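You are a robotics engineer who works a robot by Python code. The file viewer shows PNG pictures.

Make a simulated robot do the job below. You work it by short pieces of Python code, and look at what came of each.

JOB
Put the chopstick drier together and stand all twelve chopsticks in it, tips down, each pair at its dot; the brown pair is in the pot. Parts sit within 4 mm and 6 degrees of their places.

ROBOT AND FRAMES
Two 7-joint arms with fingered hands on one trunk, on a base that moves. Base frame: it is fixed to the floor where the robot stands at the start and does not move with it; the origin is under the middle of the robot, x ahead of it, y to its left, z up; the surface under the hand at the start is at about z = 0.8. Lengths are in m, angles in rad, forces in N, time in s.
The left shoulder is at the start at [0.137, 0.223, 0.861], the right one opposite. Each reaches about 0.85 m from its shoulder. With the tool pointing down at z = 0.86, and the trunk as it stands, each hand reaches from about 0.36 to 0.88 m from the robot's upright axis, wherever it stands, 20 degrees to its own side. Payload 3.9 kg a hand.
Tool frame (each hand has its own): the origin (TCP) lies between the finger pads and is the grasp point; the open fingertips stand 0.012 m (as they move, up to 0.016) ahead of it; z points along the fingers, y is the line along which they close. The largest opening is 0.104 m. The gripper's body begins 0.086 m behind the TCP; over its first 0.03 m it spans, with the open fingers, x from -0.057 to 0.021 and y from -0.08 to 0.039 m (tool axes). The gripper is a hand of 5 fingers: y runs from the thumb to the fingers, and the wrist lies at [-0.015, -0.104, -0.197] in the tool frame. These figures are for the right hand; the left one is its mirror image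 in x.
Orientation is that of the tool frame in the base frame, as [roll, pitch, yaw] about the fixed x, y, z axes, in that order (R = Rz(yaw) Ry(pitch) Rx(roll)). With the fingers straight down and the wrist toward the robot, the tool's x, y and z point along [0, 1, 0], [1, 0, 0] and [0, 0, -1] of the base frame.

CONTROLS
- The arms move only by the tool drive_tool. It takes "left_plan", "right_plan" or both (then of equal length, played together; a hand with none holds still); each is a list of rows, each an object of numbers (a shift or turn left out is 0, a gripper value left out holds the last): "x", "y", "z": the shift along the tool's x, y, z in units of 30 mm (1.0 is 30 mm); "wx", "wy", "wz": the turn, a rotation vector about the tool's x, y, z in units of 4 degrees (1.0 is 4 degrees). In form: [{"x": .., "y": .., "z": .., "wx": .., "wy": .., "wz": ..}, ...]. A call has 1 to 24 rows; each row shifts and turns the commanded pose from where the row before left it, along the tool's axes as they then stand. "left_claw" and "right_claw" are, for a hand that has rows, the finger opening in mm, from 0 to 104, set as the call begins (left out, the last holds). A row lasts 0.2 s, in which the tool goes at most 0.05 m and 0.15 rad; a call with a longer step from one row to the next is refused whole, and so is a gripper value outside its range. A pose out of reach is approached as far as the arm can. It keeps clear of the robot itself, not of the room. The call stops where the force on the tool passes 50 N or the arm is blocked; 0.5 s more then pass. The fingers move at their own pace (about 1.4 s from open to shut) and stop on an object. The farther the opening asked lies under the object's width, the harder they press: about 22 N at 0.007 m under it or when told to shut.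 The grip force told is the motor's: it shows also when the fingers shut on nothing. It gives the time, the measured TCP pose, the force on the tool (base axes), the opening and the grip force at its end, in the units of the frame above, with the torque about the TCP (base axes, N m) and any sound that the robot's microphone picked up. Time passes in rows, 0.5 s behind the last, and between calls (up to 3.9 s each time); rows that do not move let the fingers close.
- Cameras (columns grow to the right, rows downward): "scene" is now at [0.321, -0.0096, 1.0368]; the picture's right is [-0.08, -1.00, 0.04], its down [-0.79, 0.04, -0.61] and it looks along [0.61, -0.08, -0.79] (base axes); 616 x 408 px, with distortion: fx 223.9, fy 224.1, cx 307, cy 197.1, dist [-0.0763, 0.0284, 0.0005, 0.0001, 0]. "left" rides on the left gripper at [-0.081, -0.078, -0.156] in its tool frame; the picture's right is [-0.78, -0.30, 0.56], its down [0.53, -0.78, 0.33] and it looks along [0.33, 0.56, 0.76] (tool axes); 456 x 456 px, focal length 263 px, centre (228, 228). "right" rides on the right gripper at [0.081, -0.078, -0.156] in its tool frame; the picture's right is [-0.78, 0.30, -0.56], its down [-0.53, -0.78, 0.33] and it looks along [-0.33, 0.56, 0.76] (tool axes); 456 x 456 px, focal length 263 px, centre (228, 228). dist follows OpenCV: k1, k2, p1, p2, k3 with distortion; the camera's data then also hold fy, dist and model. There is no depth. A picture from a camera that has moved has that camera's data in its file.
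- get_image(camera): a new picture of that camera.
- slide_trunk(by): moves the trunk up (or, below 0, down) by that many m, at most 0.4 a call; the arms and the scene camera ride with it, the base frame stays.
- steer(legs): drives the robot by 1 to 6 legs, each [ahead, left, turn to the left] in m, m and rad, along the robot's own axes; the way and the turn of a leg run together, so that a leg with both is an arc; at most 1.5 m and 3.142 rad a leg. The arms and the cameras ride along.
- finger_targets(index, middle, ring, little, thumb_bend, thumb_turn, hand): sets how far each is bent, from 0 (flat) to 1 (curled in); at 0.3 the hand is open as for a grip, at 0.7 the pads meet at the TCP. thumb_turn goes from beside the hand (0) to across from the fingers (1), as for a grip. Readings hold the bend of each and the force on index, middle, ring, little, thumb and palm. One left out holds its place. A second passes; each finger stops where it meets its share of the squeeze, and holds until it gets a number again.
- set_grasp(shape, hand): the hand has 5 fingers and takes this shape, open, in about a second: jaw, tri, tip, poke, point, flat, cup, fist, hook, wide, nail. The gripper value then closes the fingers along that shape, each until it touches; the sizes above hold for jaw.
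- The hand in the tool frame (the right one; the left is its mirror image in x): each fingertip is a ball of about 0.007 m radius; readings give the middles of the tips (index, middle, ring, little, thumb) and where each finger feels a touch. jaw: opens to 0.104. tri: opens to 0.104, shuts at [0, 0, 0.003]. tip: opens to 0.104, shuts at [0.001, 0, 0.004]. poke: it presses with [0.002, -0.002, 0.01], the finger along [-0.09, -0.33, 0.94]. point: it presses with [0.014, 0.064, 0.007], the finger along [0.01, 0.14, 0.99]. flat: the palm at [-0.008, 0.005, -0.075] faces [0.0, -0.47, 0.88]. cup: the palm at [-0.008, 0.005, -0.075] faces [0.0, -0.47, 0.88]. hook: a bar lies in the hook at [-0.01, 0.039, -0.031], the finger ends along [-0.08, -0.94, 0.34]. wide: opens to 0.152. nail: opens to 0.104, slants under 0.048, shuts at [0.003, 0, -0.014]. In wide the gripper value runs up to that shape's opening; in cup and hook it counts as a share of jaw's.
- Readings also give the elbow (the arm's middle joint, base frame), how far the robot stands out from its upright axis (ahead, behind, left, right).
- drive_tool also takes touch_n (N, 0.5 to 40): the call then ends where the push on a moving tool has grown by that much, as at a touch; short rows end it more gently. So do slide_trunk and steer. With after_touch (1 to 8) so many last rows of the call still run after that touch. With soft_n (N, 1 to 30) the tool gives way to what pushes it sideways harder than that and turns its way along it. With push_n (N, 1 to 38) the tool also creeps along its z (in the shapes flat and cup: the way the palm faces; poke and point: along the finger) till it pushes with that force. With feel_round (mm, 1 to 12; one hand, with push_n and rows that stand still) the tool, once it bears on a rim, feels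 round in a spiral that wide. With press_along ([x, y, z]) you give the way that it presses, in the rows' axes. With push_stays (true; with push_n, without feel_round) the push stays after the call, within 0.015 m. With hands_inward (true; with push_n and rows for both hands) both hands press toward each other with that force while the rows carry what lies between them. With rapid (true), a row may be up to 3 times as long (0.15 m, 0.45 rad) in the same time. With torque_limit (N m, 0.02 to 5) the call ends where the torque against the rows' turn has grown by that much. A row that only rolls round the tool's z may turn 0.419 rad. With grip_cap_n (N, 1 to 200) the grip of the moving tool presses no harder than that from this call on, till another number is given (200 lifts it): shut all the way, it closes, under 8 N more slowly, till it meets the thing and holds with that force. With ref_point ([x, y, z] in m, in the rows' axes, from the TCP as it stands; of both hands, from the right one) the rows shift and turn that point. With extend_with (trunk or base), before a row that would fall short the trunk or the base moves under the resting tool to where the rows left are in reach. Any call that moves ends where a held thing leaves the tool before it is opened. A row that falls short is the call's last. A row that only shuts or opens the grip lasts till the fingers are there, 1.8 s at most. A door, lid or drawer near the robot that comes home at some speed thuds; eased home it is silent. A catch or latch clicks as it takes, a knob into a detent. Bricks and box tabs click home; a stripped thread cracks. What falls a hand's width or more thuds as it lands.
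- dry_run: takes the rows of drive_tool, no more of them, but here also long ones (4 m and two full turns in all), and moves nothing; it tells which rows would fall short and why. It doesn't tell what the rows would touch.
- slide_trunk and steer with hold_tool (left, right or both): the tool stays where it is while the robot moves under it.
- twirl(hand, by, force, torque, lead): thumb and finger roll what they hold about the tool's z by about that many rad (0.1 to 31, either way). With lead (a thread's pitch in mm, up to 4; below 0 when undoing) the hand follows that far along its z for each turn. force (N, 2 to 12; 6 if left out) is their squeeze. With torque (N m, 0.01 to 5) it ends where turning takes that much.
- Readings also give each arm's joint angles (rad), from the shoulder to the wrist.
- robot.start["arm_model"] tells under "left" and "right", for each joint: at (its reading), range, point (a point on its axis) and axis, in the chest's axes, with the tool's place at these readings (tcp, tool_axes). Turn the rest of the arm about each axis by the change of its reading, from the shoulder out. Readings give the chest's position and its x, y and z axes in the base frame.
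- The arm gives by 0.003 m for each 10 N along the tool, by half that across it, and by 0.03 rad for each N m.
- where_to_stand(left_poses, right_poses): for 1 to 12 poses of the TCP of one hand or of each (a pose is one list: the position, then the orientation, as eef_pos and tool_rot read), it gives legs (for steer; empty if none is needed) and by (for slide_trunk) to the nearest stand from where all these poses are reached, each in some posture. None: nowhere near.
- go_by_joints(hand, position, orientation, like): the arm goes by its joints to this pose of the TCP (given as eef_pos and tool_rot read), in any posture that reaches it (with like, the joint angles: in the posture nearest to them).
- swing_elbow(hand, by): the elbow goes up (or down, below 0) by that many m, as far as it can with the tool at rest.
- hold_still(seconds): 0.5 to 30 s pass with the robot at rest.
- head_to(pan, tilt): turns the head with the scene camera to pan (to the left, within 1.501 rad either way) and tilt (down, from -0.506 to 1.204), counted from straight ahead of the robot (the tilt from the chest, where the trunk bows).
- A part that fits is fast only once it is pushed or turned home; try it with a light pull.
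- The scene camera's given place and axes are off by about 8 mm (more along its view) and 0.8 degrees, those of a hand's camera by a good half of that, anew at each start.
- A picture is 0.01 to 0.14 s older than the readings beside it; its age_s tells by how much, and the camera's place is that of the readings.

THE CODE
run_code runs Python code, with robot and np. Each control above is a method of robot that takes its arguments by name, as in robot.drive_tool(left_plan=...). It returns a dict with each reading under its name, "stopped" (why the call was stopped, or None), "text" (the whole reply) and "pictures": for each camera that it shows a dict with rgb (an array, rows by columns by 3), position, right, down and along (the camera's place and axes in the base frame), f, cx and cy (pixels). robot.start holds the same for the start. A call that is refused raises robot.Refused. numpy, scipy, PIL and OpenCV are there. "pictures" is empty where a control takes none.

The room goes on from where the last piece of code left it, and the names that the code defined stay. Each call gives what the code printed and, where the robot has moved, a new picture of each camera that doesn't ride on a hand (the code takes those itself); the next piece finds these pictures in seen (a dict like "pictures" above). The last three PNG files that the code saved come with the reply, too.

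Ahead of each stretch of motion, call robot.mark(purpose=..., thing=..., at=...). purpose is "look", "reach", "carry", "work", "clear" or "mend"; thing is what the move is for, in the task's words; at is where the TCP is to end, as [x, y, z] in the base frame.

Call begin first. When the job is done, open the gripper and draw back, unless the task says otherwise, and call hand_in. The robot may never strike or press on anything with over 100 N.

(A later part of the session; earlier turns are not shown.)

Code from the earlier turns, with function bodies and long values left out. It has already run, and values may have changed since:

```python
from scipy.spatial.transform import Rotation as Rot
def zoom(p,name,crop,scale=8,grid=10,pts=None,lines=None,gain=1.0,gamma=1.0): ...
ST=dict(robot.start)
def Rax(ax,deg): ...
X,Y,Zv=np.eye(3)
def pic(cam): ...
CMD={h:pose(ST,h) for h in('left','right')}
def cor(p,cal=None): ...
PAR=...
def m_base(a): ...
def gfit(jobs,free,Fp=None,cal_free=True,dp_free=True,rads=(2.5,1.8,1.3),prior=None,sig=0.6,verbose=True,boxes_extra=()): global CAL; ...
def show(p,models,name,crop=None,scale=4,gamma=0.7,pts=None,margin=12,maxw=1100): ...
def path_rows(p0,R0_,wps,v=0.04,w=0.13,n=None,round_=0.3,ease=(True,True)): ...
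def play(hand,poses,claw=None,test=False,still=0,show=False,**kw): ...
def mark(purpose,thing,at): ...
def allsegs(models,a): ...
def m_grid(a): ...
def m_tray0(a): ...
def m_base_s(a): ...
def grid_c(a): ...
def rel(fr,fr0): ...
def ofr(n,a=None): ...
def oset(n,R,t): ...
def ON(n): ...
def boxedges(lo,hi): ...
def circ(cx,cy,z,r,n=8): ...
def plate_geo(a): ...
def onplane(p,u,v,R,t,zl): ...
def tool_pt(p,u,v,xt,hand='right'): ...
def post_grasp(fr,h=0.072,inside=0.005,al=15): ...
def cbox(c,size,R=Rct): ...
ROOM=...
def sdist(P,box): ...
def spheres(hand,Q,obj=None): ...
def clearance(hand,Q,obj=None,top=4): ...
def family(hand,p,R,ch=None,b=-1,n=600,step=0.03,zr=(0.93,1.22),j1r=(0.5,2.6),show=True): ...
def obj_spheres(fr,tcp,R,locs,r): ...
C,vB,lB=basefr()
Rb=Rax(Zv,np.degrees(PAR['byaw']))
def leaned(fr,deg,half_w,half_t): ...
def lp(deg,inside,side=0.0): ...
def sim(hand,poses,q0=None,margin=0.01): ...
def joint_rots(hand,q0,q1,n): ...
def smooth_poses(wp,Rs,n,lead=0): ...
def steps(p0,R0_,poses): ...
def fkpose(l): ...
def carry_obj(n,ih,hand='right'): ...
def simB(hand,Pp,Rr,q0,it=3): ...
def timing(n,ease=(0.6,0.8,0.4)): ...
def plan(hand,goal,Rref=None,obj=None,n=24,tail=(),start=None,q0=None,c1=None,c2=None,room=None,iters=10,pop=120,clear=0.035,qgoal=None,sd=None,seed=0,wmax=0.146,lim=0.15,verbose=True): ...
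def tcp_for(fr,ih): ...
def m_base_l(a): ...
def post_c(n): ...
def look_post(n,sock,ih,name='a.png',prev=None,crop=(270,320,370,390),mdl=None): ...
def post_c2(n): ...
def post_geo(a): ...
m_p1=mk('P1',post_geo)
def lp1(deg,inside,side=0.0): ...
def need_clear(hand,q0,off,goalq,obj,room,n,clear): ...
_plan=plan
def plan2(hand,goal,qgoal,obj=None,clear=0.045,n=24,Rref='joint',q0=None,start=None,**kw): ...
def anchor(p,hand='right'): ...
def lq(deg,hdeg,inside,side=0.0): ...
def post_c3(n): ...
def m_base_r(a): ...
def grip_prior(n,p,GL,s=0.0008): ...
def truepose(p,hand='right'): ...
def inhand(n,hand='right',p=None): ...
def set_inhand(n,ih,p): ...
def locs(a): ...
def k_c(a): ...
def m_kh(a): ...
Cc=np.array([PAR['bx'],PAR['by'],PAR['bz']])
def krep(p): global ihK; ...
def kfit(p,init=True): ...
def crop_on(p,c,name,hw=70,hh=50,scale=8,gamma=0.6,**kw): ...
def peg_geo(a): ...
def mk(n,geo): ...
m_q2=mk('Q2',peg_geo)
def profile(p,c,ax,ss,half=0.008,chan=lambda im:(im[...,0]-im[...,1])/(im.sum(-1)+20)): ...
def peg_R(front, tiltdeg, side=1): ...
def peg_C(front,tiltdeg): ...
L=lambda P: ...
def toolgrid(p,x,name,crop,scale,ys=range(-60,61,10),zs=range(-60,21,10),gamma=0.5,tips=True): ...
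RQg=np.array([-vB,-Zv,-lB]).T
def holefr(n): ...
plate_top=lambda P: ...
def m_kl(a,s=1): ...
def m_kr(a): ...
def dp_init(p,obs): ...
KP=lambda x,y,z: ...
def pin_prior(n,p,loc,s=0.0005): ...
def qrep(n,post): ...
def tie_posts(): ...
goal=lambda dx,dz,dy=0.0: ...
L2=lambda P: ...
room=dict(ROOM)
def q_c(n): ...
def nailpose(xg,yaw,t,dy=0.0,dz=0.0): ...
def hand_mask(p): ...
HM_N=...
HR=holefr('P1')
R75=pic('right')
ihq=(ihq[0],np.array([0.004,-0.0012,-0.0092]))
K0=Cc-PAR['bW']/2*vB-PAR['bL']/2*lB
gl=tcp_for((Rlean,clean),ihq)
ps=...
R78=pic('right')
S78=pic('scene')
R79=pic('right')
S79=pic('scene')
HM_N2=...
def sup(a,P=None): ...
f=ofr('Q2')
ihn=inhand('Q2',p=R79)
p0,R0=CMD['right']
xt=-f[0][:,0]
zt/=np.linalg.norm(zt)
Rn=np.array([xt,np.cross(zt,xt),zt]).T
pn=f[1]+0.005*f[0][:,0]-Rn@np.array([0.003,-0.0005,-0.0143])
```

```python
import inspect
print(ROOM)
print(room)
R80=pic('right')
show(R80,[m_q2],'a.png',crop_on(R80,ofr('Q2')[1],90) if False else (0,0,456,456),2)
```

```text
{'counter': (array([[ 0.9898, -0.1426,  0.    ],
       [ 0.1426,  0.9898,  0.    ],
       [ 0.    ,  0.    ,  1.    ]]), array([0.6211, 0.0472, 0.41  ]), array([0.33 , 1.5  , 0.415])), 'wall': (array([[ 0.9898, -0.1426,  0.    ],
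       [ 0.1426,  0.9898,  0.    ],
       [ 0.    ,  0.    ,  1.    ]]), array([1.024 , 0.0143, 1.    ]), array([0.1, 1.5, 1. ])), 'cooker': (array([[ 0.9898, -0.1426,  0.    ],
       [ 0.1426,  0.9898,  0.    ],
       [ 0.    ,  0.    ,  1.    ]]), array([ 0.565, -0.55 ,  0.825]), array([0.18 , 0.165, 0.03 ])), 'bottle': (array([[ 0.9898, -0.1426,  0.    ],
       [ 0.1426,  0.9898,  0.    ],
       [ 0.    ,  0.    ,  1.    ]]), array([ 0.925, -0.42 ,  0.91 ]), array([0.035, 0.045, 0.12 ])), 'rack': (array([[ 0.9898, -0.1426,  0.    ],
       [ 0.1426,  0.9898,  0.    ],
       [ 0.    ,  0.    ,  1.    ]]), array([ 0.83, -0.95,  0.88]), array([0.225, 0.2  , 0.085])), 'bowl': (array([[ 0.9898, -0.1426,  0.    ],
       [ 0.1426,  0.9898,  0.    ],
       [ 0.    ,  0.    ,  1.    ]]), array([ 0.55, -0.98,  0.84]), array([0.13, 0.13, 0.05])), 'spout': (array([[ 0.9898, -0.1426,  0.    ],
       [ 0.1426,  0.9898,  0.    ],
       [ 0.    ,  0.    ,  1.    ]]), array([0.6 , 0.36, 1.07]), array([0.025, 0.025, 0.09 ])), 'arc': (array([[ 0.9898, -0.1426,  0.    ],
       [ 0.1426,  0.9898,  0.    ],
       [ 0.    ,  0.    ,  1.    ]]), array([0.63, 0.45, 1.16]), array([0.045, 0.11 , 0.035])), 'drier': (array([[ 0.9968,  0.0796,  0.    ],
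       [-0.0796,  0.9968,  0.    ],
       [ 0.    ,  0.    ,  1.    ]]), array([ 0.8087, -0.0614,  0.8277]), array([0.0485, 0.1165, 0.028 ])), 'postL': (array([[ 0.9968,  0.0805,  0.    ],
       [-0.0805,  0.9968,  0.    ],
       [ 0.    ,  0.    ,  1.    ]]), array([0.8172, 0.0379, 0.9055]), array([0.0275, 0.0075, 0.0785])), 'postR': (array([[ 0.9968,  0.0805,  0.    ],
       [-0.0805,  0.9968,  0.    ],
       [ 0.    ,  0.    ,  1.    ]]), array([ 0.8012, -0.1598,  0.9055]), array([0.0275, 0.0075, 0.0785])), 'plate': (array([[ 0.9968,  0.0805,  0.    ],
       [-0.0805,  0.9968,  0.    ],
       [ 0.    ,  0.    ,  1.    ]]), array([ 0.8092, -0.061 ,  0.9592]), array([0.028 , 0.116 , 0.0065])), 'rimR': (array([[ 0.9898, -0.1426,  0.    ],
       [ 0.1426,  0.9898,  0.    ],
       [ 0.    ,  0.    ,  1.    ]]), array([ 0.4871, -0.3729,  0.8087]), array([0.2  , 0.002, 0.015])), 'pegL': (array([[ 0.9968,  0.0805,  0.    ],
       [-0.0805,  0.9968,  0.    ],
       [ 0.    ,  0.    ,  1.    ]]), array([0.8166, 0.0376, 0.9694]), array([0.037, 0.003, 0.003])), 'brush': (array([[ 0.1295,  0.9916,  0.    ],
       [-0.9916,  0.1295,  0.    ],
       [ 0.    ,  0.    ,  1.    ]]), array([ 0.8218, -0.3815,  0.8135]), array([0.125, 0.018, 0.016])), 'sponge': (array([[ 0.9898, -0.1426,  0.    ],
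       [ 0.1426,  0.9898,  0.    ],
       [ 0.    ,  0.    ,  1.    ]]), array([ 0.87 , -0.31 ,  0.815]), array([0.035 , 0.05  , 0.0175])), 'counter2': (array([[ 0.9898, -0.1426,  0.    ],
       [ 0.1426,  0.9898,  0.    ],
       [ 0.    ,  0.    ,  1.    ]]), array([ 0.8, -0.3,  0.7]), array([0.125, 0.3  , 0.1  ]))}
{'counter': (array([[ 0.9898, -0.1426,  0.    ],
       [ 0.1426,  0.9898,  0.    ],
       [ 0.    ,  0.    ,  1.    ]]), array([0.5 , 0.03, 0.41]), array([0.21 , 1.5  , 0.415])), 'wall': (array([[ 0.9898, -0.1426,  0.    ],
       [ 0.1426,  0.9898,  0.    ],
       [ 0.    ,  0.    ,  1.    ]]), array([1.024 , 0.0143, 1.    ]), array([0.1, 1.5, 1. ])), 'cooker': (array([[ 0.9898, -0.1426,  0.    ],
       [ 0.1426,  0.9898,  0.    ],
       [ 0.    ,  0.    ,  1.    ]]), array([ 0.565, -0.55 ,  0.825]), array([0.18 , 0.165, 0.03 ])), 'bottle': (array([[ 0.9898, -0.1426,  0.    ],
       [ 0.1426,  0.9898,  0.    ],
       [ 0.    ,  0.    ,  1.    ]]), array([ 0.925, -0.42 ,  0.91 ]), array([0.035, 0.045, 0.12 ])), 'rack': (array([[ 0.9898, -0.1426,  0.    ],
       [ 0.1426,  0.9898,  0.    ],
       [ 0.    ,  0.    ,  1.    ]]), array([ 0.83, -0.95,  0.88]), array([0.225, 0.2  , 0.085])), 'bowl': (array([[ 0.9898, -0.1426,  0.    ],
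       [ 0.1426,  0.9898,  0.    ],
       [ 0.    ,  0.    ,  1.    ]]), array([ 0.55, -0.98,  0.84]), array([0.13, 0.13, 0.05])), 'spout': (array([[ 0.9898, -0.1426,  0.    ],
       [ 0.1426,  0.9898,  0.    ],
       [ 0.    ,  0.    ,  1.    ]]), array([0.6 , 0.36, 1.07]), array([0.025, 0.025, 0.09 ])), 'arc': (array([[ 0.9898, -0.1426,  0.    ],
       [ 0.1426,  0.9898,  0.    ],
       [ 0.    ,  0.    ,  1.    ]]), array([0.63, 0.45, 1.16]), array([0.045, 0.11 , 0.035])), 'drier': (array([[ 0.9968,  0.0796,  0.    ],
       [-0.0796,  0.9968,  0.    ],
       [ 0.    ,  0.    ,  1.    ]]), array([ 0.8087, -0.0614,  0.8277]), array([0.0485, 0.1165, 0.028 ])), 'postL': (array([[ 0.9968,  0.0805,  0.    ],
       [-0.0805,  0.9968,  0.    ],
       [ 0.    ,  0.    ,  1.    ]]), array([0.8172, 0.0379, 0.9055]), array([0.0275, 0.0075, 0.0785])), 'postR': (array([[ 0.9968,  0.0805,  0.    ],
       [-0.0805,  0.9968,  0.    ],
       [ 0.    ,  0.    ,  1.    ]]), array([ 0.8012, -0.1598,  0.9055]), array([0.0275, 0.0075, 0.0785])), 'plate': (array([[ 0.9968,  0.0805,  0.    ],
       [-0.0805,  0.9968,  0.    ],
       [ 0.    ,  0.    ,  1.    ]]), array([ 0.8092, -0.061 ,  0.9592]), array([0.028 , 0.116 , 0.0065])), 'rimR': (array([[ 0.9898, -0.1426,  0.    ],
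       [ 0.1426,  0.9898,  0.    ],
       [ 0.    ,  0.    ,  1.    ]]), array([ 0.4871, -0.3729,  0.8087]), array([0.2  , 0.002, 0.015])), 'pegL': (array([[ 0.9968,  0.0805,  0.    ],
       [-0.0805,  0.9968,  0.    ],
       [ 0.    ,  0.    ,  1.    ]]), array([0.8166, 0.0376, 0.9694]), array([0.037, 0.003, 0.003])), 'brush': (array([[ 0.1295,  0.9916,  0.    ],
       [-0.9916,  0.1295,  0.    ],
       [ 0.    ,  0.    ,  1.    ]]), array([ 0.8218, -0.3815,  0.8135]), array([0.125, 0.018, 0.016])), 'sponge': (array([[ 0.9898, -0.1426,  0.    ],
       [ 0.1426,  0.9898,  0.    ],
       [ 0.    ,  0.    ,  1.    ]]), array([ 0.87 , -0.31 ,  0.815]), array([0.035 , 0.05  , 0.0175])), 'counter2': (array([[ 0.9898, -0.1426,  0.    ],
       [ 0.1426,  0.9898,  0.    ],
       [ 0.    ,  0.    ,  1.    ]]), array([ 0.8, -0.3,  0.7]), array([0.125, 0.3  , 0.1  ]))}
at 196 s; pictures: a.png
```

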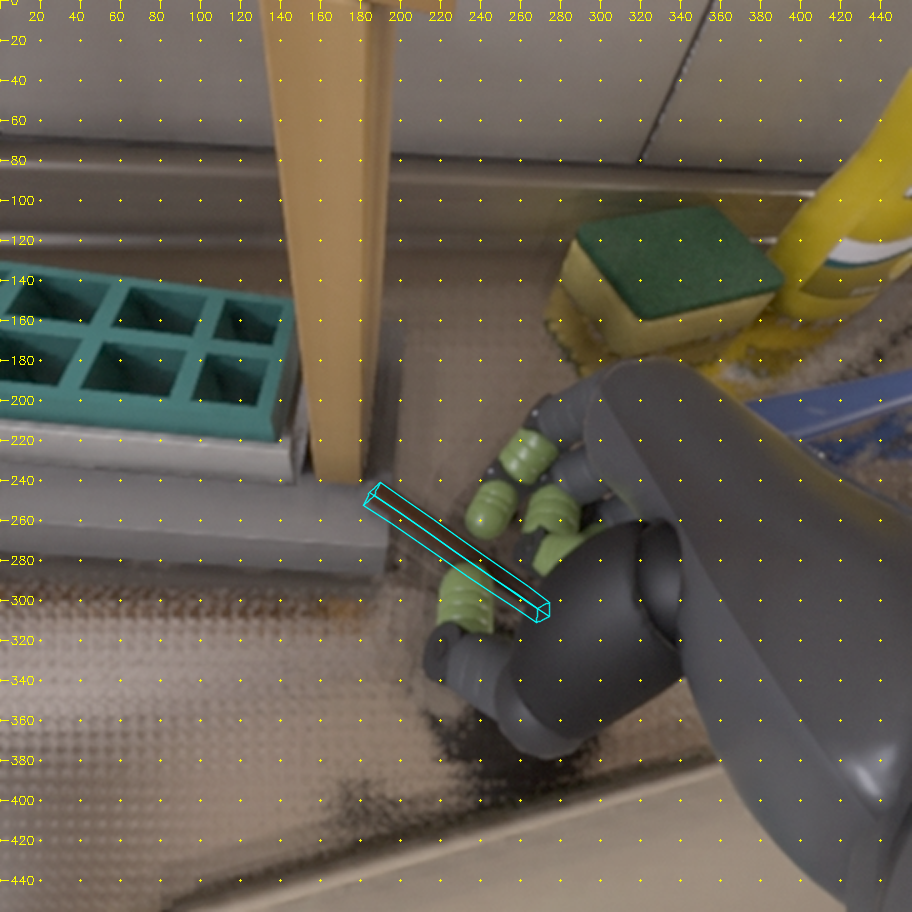

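```python
mark('mend','second peg',pn)
d=play('right',path_rows(*CMD['right'],[(pn,Rn)],n=2),still=1)
d=play('right',[],claw=0,still=6,grip_cap_n=7)
print(ST['right_fingertips']); print([ (k,v) for k,v in ST.items() if 'touch' in k])
R81=pic('right')
show(R81,[m_q2],'a.png',(160,200,320,350),6)
zoom(cor(R81),'b.png',(160,200,320,350),6,gamma=0.6,grid=0)
```

```text
t 197.0 stopped None pos [ 0.7522 -0.2005  0.8032] err [-0.0018 -0.0004  0.0016] rot err [-0.    -0.003  0.001] F [-0.4, -0.4, -0.8] T [0.0, 0.05, 0.01] open 0.0121 grip 0.0
   q [1.604, 1.241, -1.632, 1.562, 0.962, -0.846, 1.602] elbow [0.3891, -0.4372, 1.037] ff [0.0, 0.2, 0.0, 0.0, 0.0, 0.0]
   >> right joints allow a turn about the tool's z of: [1.92, -0.524]
t 198.7 stopped None pos [ 0.7523 -0.2006  0.8032] err [-0.0017 -0.0005  0.0016] rot err [-0.    -0.003  0.001] F [0.6, 1.1, 1.1] T [-0.02, 0.02, -0.01] open 0.0029 grip 7.0
   q [1.604, 1.241, -1.632, 1.562, 0.962, -0.846, 1.6] elbow [0.3891, -0.4372, 1.037] ff [5.4, 0.0, 0.1, 0.0, 5.5, 0.0]
   >> right joints allow a turn about the tool's z of: [1.92, -0.524]
[[0.0048, 0.0066, -0.0138], [-0.0082, -0.003, -0.0572], [-0.0244, -0.006, -0.0639], [-0.0357, -0.0065, -0.0696], [0.0029, -0.0103, -0.0155]]
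[('right_touch', [[0.0035, 0.0023, -0.0146], None, None, None, [0.003, -0.0047, -0.0152]])]
at 199 s; pictures: scene, a.png, b.png
```

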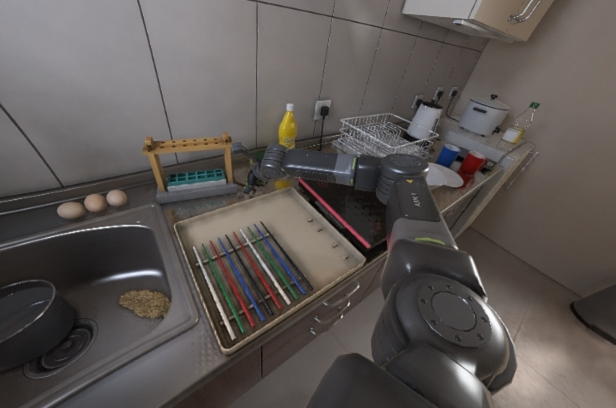

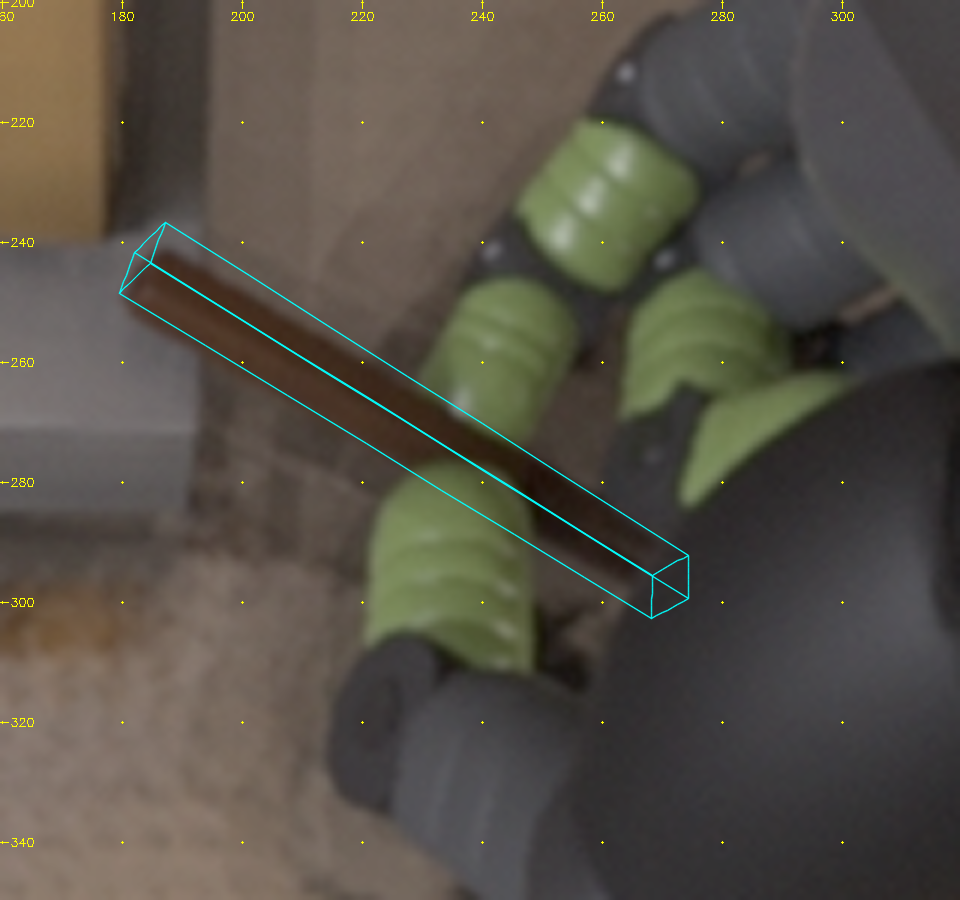

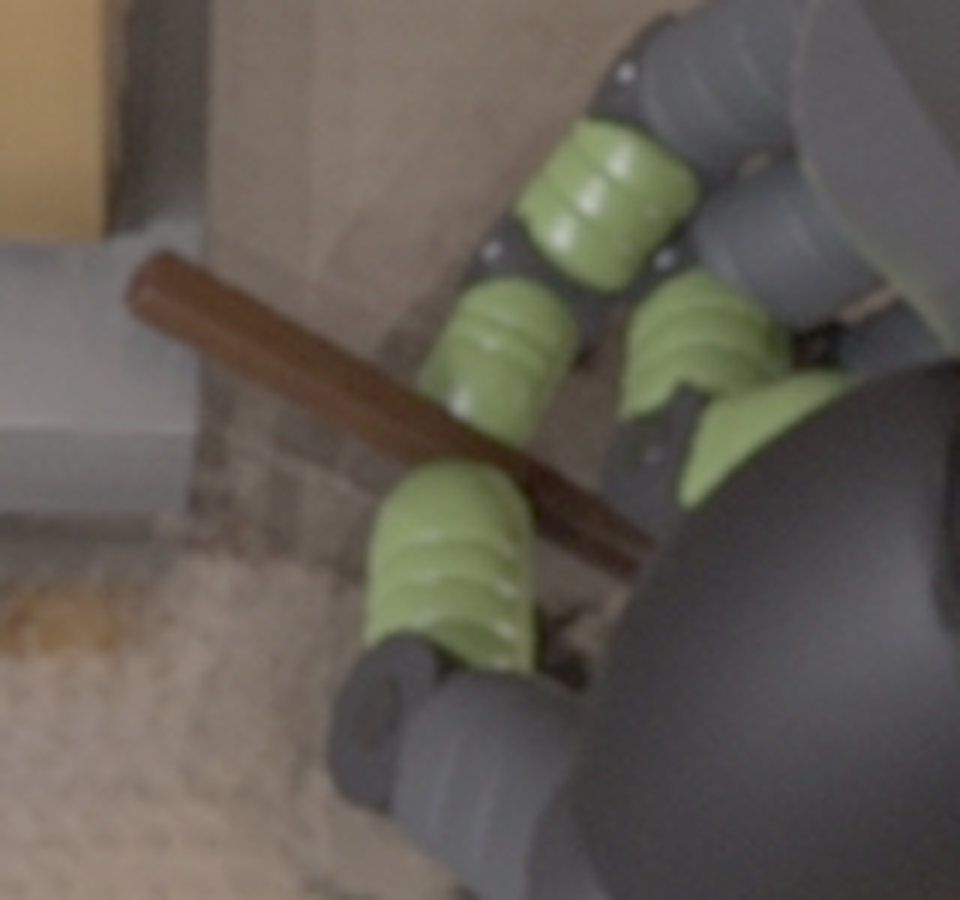

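```python
QF=['Q2x','Q2y','Q2z','Q2yaw','Q2roll','Q2pitch']
print(R79['masks'].__class__, len(R79['masks']))
HM_N3=[(229,266),(233,247),(245,212),(290,180),(456,150),(456,456),(350,456),(205,345),(219,305),(221,282),(232,275),(245,278),(250,290),(250,310),(259,312),(265,298),(272,287),(258,283),(256,270),(246,276),(236,271)]
R81['masks']=[HM_N3]
def pinq(p,s=0.0006):
    def f(a,P=None):
        Rn_,tn=ofr('Q2',a); pos,R=truepose(p); tp=p['st']['right_touch']; g=(np.array(tp[0])+np.array(tp[4]))/2
        return list((Rn_.T@(pos+R@g-tn))[1:]/np.array([s,2*s]))
    return f
gfit([(R81,[m_base,m_p1,m_grid])],[],cal_free=False,dp_free=True,rads=(3,2,1.5))
Ro,to=ofr('Q2'); pos,R=truepose(R81)
oset('Q2',Ro,to+R@np.array([0,-0.0005,-0.001]))
gfit([(R81,[m_q2])],QF,cal_free=False,dp_free=False,rads=(4,3,2,1.5),prior=pinq(R81))
ihq=inhand('Q2',p=R81); print(ihq[0].round(3),ihq[1]*1e3)
show(R81,[m_q2,m_base,m_p1],'a.png',(140,180,320,350),6)
```

```text
<class 'list'> 1

edges n/median|r| [(384, 0.31)]
dp [[0.5, 0.6, -0.4, 0.0, 0.2, 0.7]]
Q2x=0.7536(0.4) Q2y=-0.1994(0.2) Q2z=0.8179(0.7) Q2yaw=-0.0775(33.1) Q2roll=-0.2075(53.9) Q2pitch=0.1317(43.4)
edges n/median|r| [(43, 0.24)]
[[-0.968 -0.15   0.202]
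 [-0.085  0.951  0.299]
 [-0.236  0.272 -0.933]] [  7.5178  -0.8559 -13.3755]
at 199 s; pictures: a.png
```

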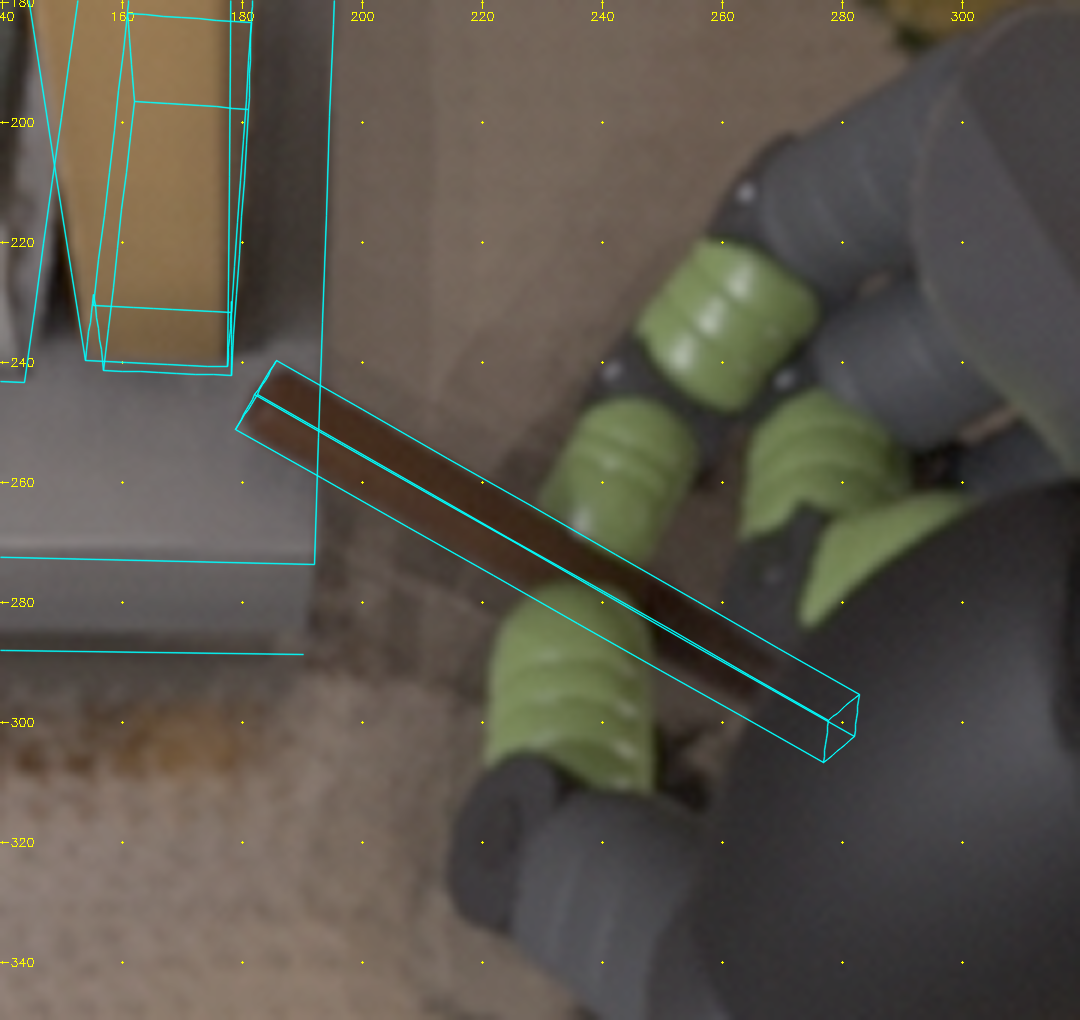

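```python
print(ihn[0].round(3),ihn[1]*1e3)
def pinq2(p,tilt,s=0.0006,st=0.02):
    g=pinq(p,s)
    def f(a,P=None):
        Rn_,tn=ofr('Q2',a); pos,R=truepose(p)
        return g(a)+[((R.T@Rn_)[2,0]-tilt)/st]
    return f
gfit([(R81,[m_q2])],QF,cal_free=False,dp_free=False,rads=(3,2,1.5),prior=pinq2(R81,ihn[0][2,0]))
ihq=inhand('Q2',p=R81); print(ihq[0].round(3),ihq[1]*1e3)
f=ofr('Q2'); print('ends',f[1]-PAR['qL']/2*f[0][:,0],f[1]+PAR['qL']/2*f[0][:,0])
show(R81,[m_q2,m_base,m_p1],'a.png',(140,180,320,350),6)
S81=pic('scene'); crop_on(S81,f[1],'b.png',40,30,12,lines=allsegs([m_q2,m_base],PAR)); crop_on(S81,f[1],'c.png',40,30,12)
```

```text
[[-0.998 -0.058 -0.015]
 [-0.06   0.958  0.281]
 [-0.002  0.281 -0.96 ]] [  5.7222  -1.489  -11.4611]
Q2x=0.7531(0.4) Q2y=-0.1989(0.2) Q2z=0.8191(0.7) Q2yaw=0.0601(16.9) Q2roll=0.0121(20.5) Q2pitch=0.0418(28.2)
edges n/median|r| [(48, 0.26)]
[[-0.999  0.028  0.019]
 [ 0.033  0.939  0.344]
 [-0.008  0.344 -0.939]] [  8.1901  -1.556  -14.2937]
ends [ 0.7666 -0.168   0.8347] [ 0.7397 -0.2298  0.8035]
at 199 s; pictures: a.png, b.png, c.png
```

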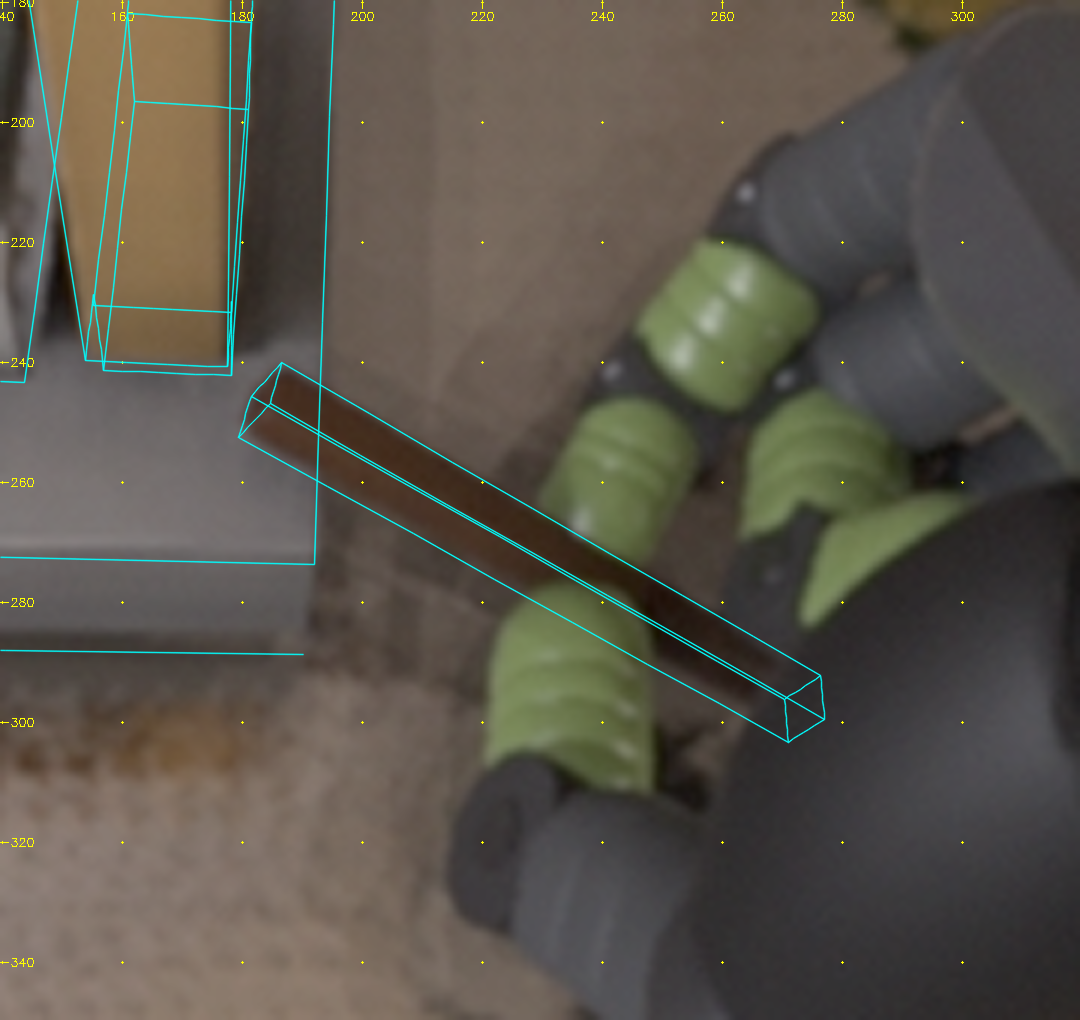

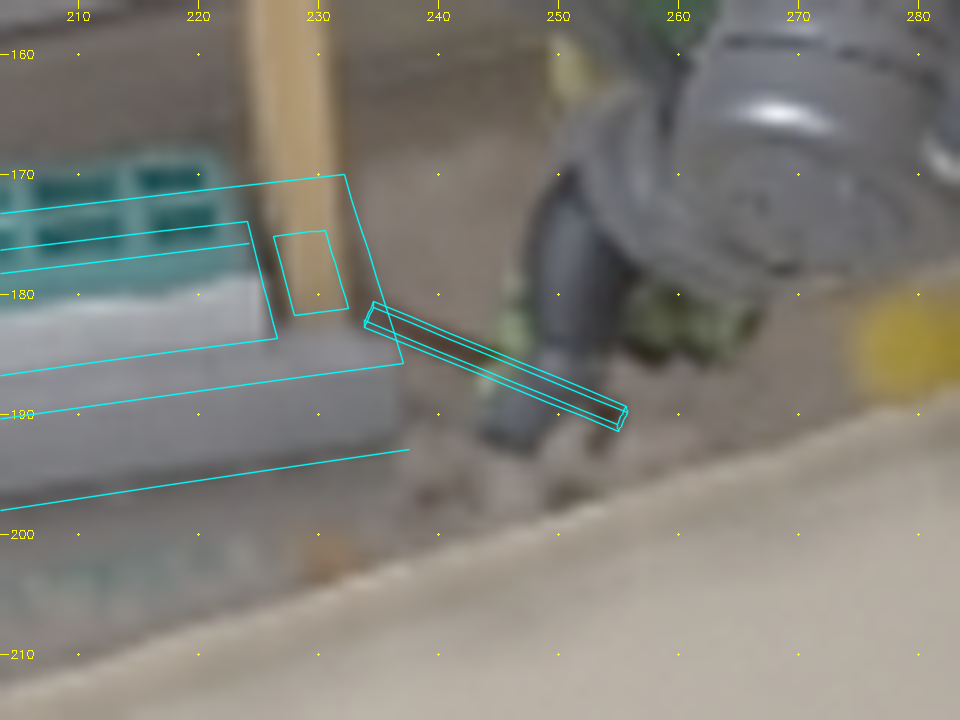

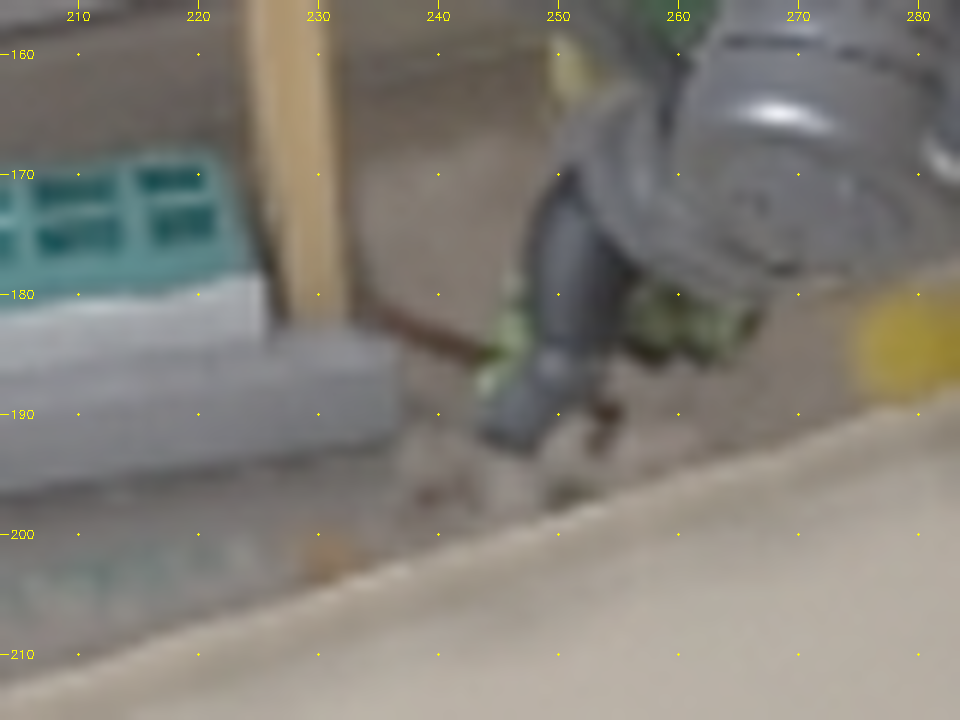

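```python
print(RQg.round(2), HR, vB)
# use a roll of 10 deg (between touch normals and picture)
Rih=ihq[0]; x=Rih[:,0]; y=np.array([0,np.cos(np.radians(12)),np.sin(np.radians(12))]); y-=x*(y@x); y/=np.linalg.norm(y)
ihq=(np.array([x,y,np.cross(x,y)]).T,ihq[1]); print(ihq[0].round(2))
anchor(R81)
goal=tcp_for((RQg,HR-(0.0157+0.022+PAR['qL']/2)*vB+0.005*Zv),ihq); print(goal)
objq=[list(ihq[1]+s*ihq[0][:,0])+[0.004] for s in(-0.035,0,0.035)]
p0,R0=CMD['right']
up=(p0+np.array([-0.006,-0.006,0.03]),R0)
lift=path_rows(p0,R0,[up],n=4,ease=(True,False))
Ql,_=sim('right',lift)
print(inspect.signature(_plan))
ps=plan2('right',goal,[1.88,1.13,-1.75,0.96,2.54,-1.3,1.78],objq,clear=0.03,n=18,q0=Ql[-1],start=up,room=room)
```

```text
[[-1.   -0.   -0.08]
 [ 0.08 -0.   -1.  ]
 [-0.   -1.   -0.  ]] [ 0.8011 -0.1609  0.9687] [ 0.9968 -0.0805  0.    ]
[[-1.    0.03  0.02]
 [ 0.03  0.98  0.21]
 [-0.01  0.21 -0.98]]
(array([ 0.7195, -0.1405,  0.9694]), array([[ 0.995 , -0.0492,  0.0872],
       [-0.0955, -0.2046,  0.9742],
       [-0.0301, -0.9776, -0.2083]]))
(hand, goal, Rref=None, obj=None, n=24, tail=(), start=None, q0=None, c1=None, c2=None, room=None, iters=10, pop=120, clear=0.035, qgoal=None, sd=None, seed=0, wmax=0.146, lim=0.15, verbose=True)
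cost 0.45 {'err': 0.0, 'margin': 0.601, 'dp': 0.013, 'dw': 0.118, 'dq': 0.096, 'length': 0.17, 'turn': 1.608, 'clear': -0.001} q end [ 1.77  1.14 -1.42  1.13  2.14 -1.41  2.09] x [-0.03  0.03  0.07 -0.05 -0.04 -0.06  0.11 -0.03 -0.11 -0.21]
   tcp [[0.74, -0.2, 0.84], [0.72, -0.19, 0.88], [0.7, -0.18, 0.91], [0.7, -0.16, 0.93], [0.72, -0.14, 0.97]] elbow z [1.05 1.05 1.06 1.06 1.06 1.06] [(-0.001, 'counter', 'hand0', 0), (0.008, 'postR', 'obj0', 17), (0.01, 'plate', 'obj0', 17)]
at 199 s; pictures: none, as the robot has not moved
```

```python
mark('carry','second peg',goal[0])
d=play('right',lift)
print(ST['right_touch'],ST['right_fingertips'][0],ST['right_fingertips'][4])
R82=pic('right')
t=ST['right_touch']
ok=t[0] is not None and t[4] is not None and abs(t[0][2]+0.0146)<0.0015 and abs(t[4][2]+0.0152)<0.0015
if ok:
    d=play('right',ps)
    print(ST['right_touch'],ST['right_fingertips'][0],ST['right_fingertips'][4])
R83=pic('right'); S83=pic('scene')
set_inhand('Q2',ihq,R82); show(R82,[m_q2],'a.png',(160,200,320,350),6)
set_inhand('Q2',ihq,R83); show(R83,[m_q2,m_kr,m_p1],'b.png',(100,150,320,350),5)
crop_on(S83,ofr('Q2')[1],'c.png',50,35,10,lines=allsegs([m_q2,m_p1],PAR))
```

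```text
t 199.9 stopped None pos [ 0.7478 -0.2077  0.8316] err [ 0.0004 -0.0012 -0.001 ] rot err [ 0.001 -0.005 -0.001] F [-0.2, -0.3, 1.2] T [-0.02, 0.01, -0.04] open 0.0028 grip 6.8
   q [1.644, 1.281, -1.599, 1.604, 1.004, -0.906, 1.552] elbow [0.3821, -0.4441, 1.0408] ff [5.5, 0.1, 0.0, 0.0, 5.4, 0.0]
   >> right joints allow a turn about the tool's z of: [1.92, -0.524]
[[0.0045, 0.0017, -0.0143], None, None, None, [0.0029, -0.005, -0.0144]] [0.0048, 0.0066, -0.0138] [0.0029, -0.0103, -0.0155]
t 204.0 stopped None pos [ 0.719  -0.1412  0.9705] err [-0.0005 -0.0007  0.0011] rot err [-0.004  0.002 -0.003] F [-1.2, 0.4, -0.8] T [0.02, 0.0, 0.0] open 0.0028 grip 6.8
   q [1.77, 1.148, -1.419, 1.154, 2.133, -1.401, 2.107] elbow [0.4086, -0.4135, 1.064] ff [5.5, 0.0, 0.0, 0.0, 5.5, 0.0]
   >> right joints allow a turn about the tool's z of: [0.698, -1.396]
[[0.0045, 0.0021, -0.0143], None, None, None, [0.003, -0.0039, -0.0146]] [0.0048, 0.0066, -0.0138] [0.0029, -0.0103, -0.0155]
at 204 s; pictures: scene, a.png, b.png, c.png
```

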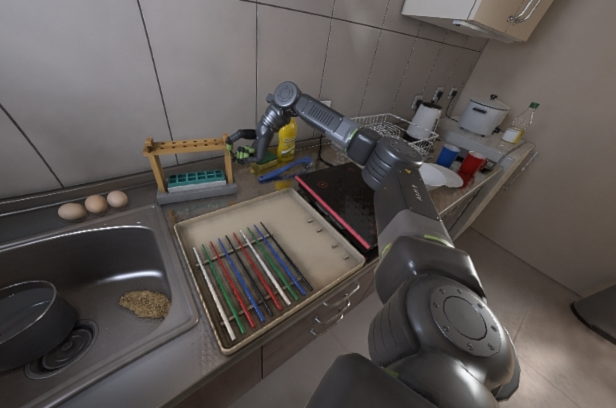

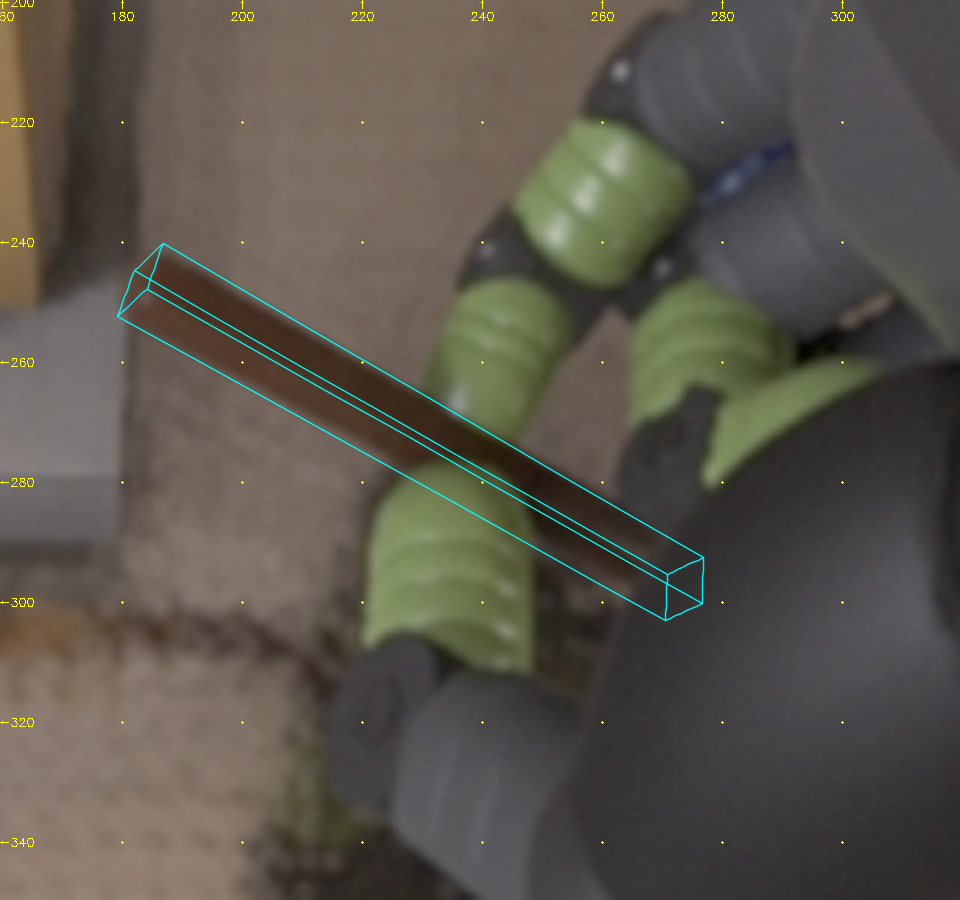

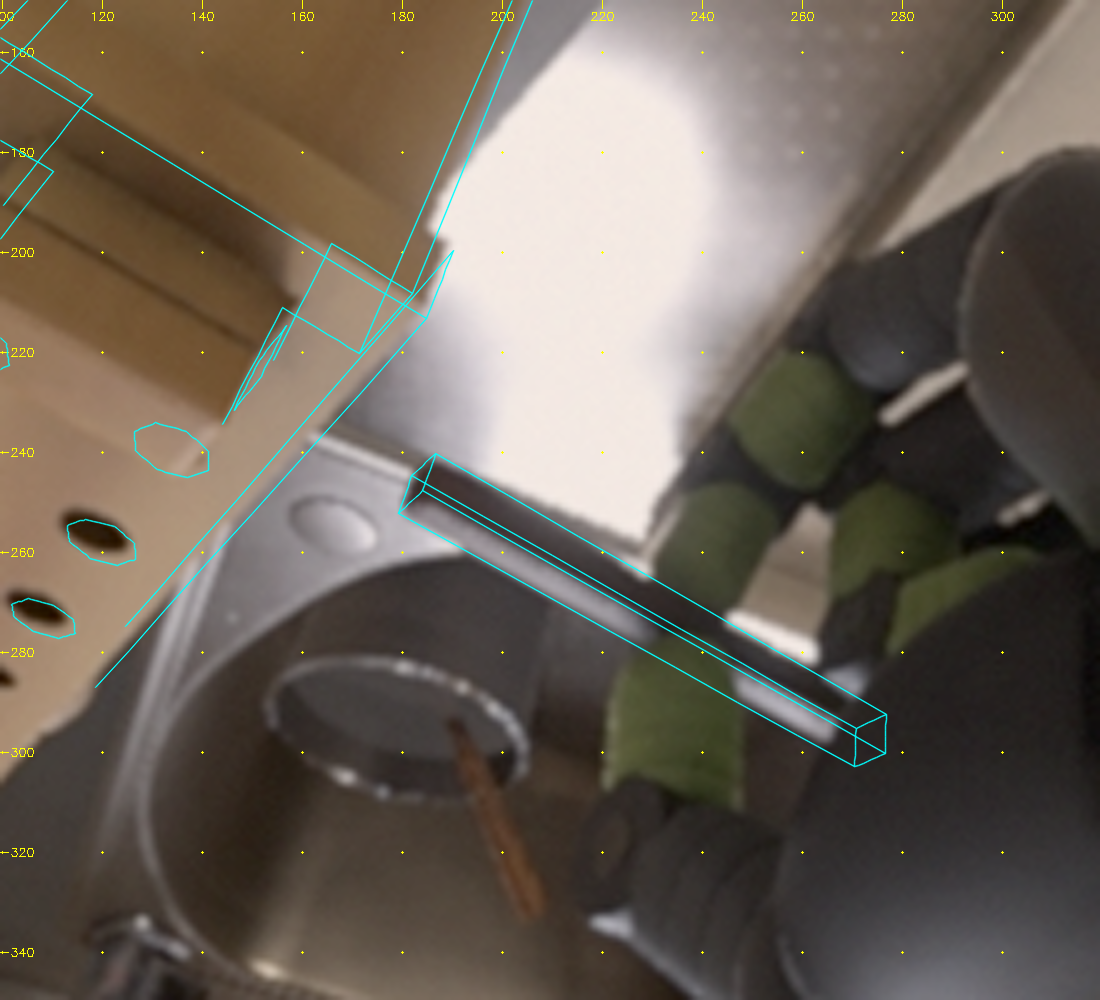

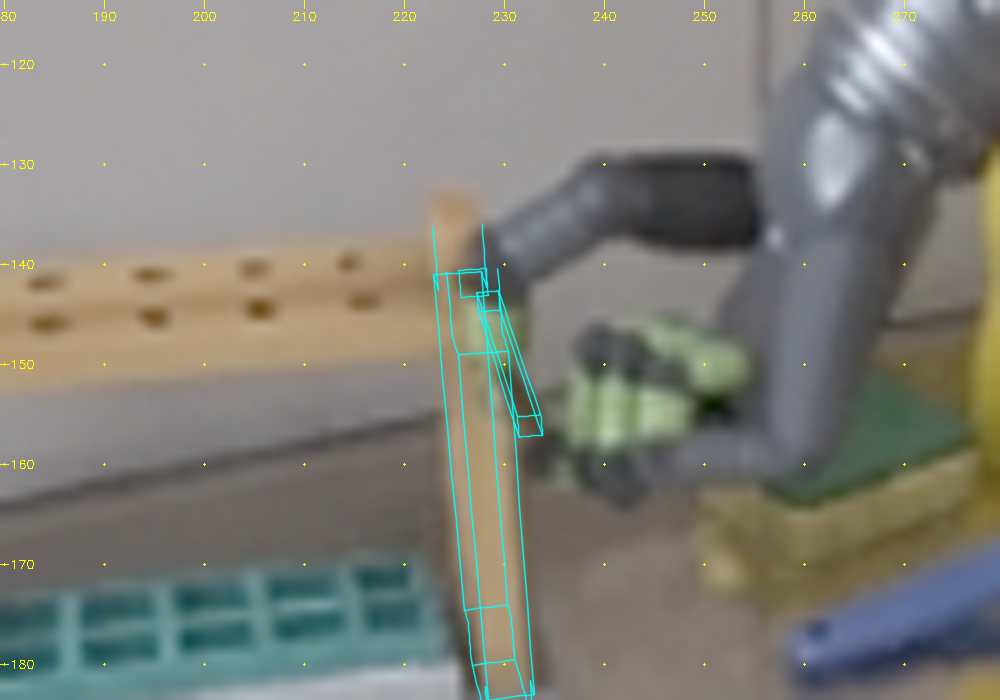

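```python
R83['masks']=[HM_N3]
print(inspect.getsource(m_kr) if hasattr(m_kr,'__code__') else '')
show(R83,[m_q2,m_kr,m_p1,m_base_r],'a.png',(0,0,300,330),3)
zoom(cor(R83),'b.png',(60,130,220,290),7,gamma=0.6)
zoom(cor(S83),'c.png',(205,120,255,170),20,gamma=0.8)
```

```text
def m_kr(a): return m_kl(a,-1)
at 204 s; pictures: a.png, b.png, c.png
```

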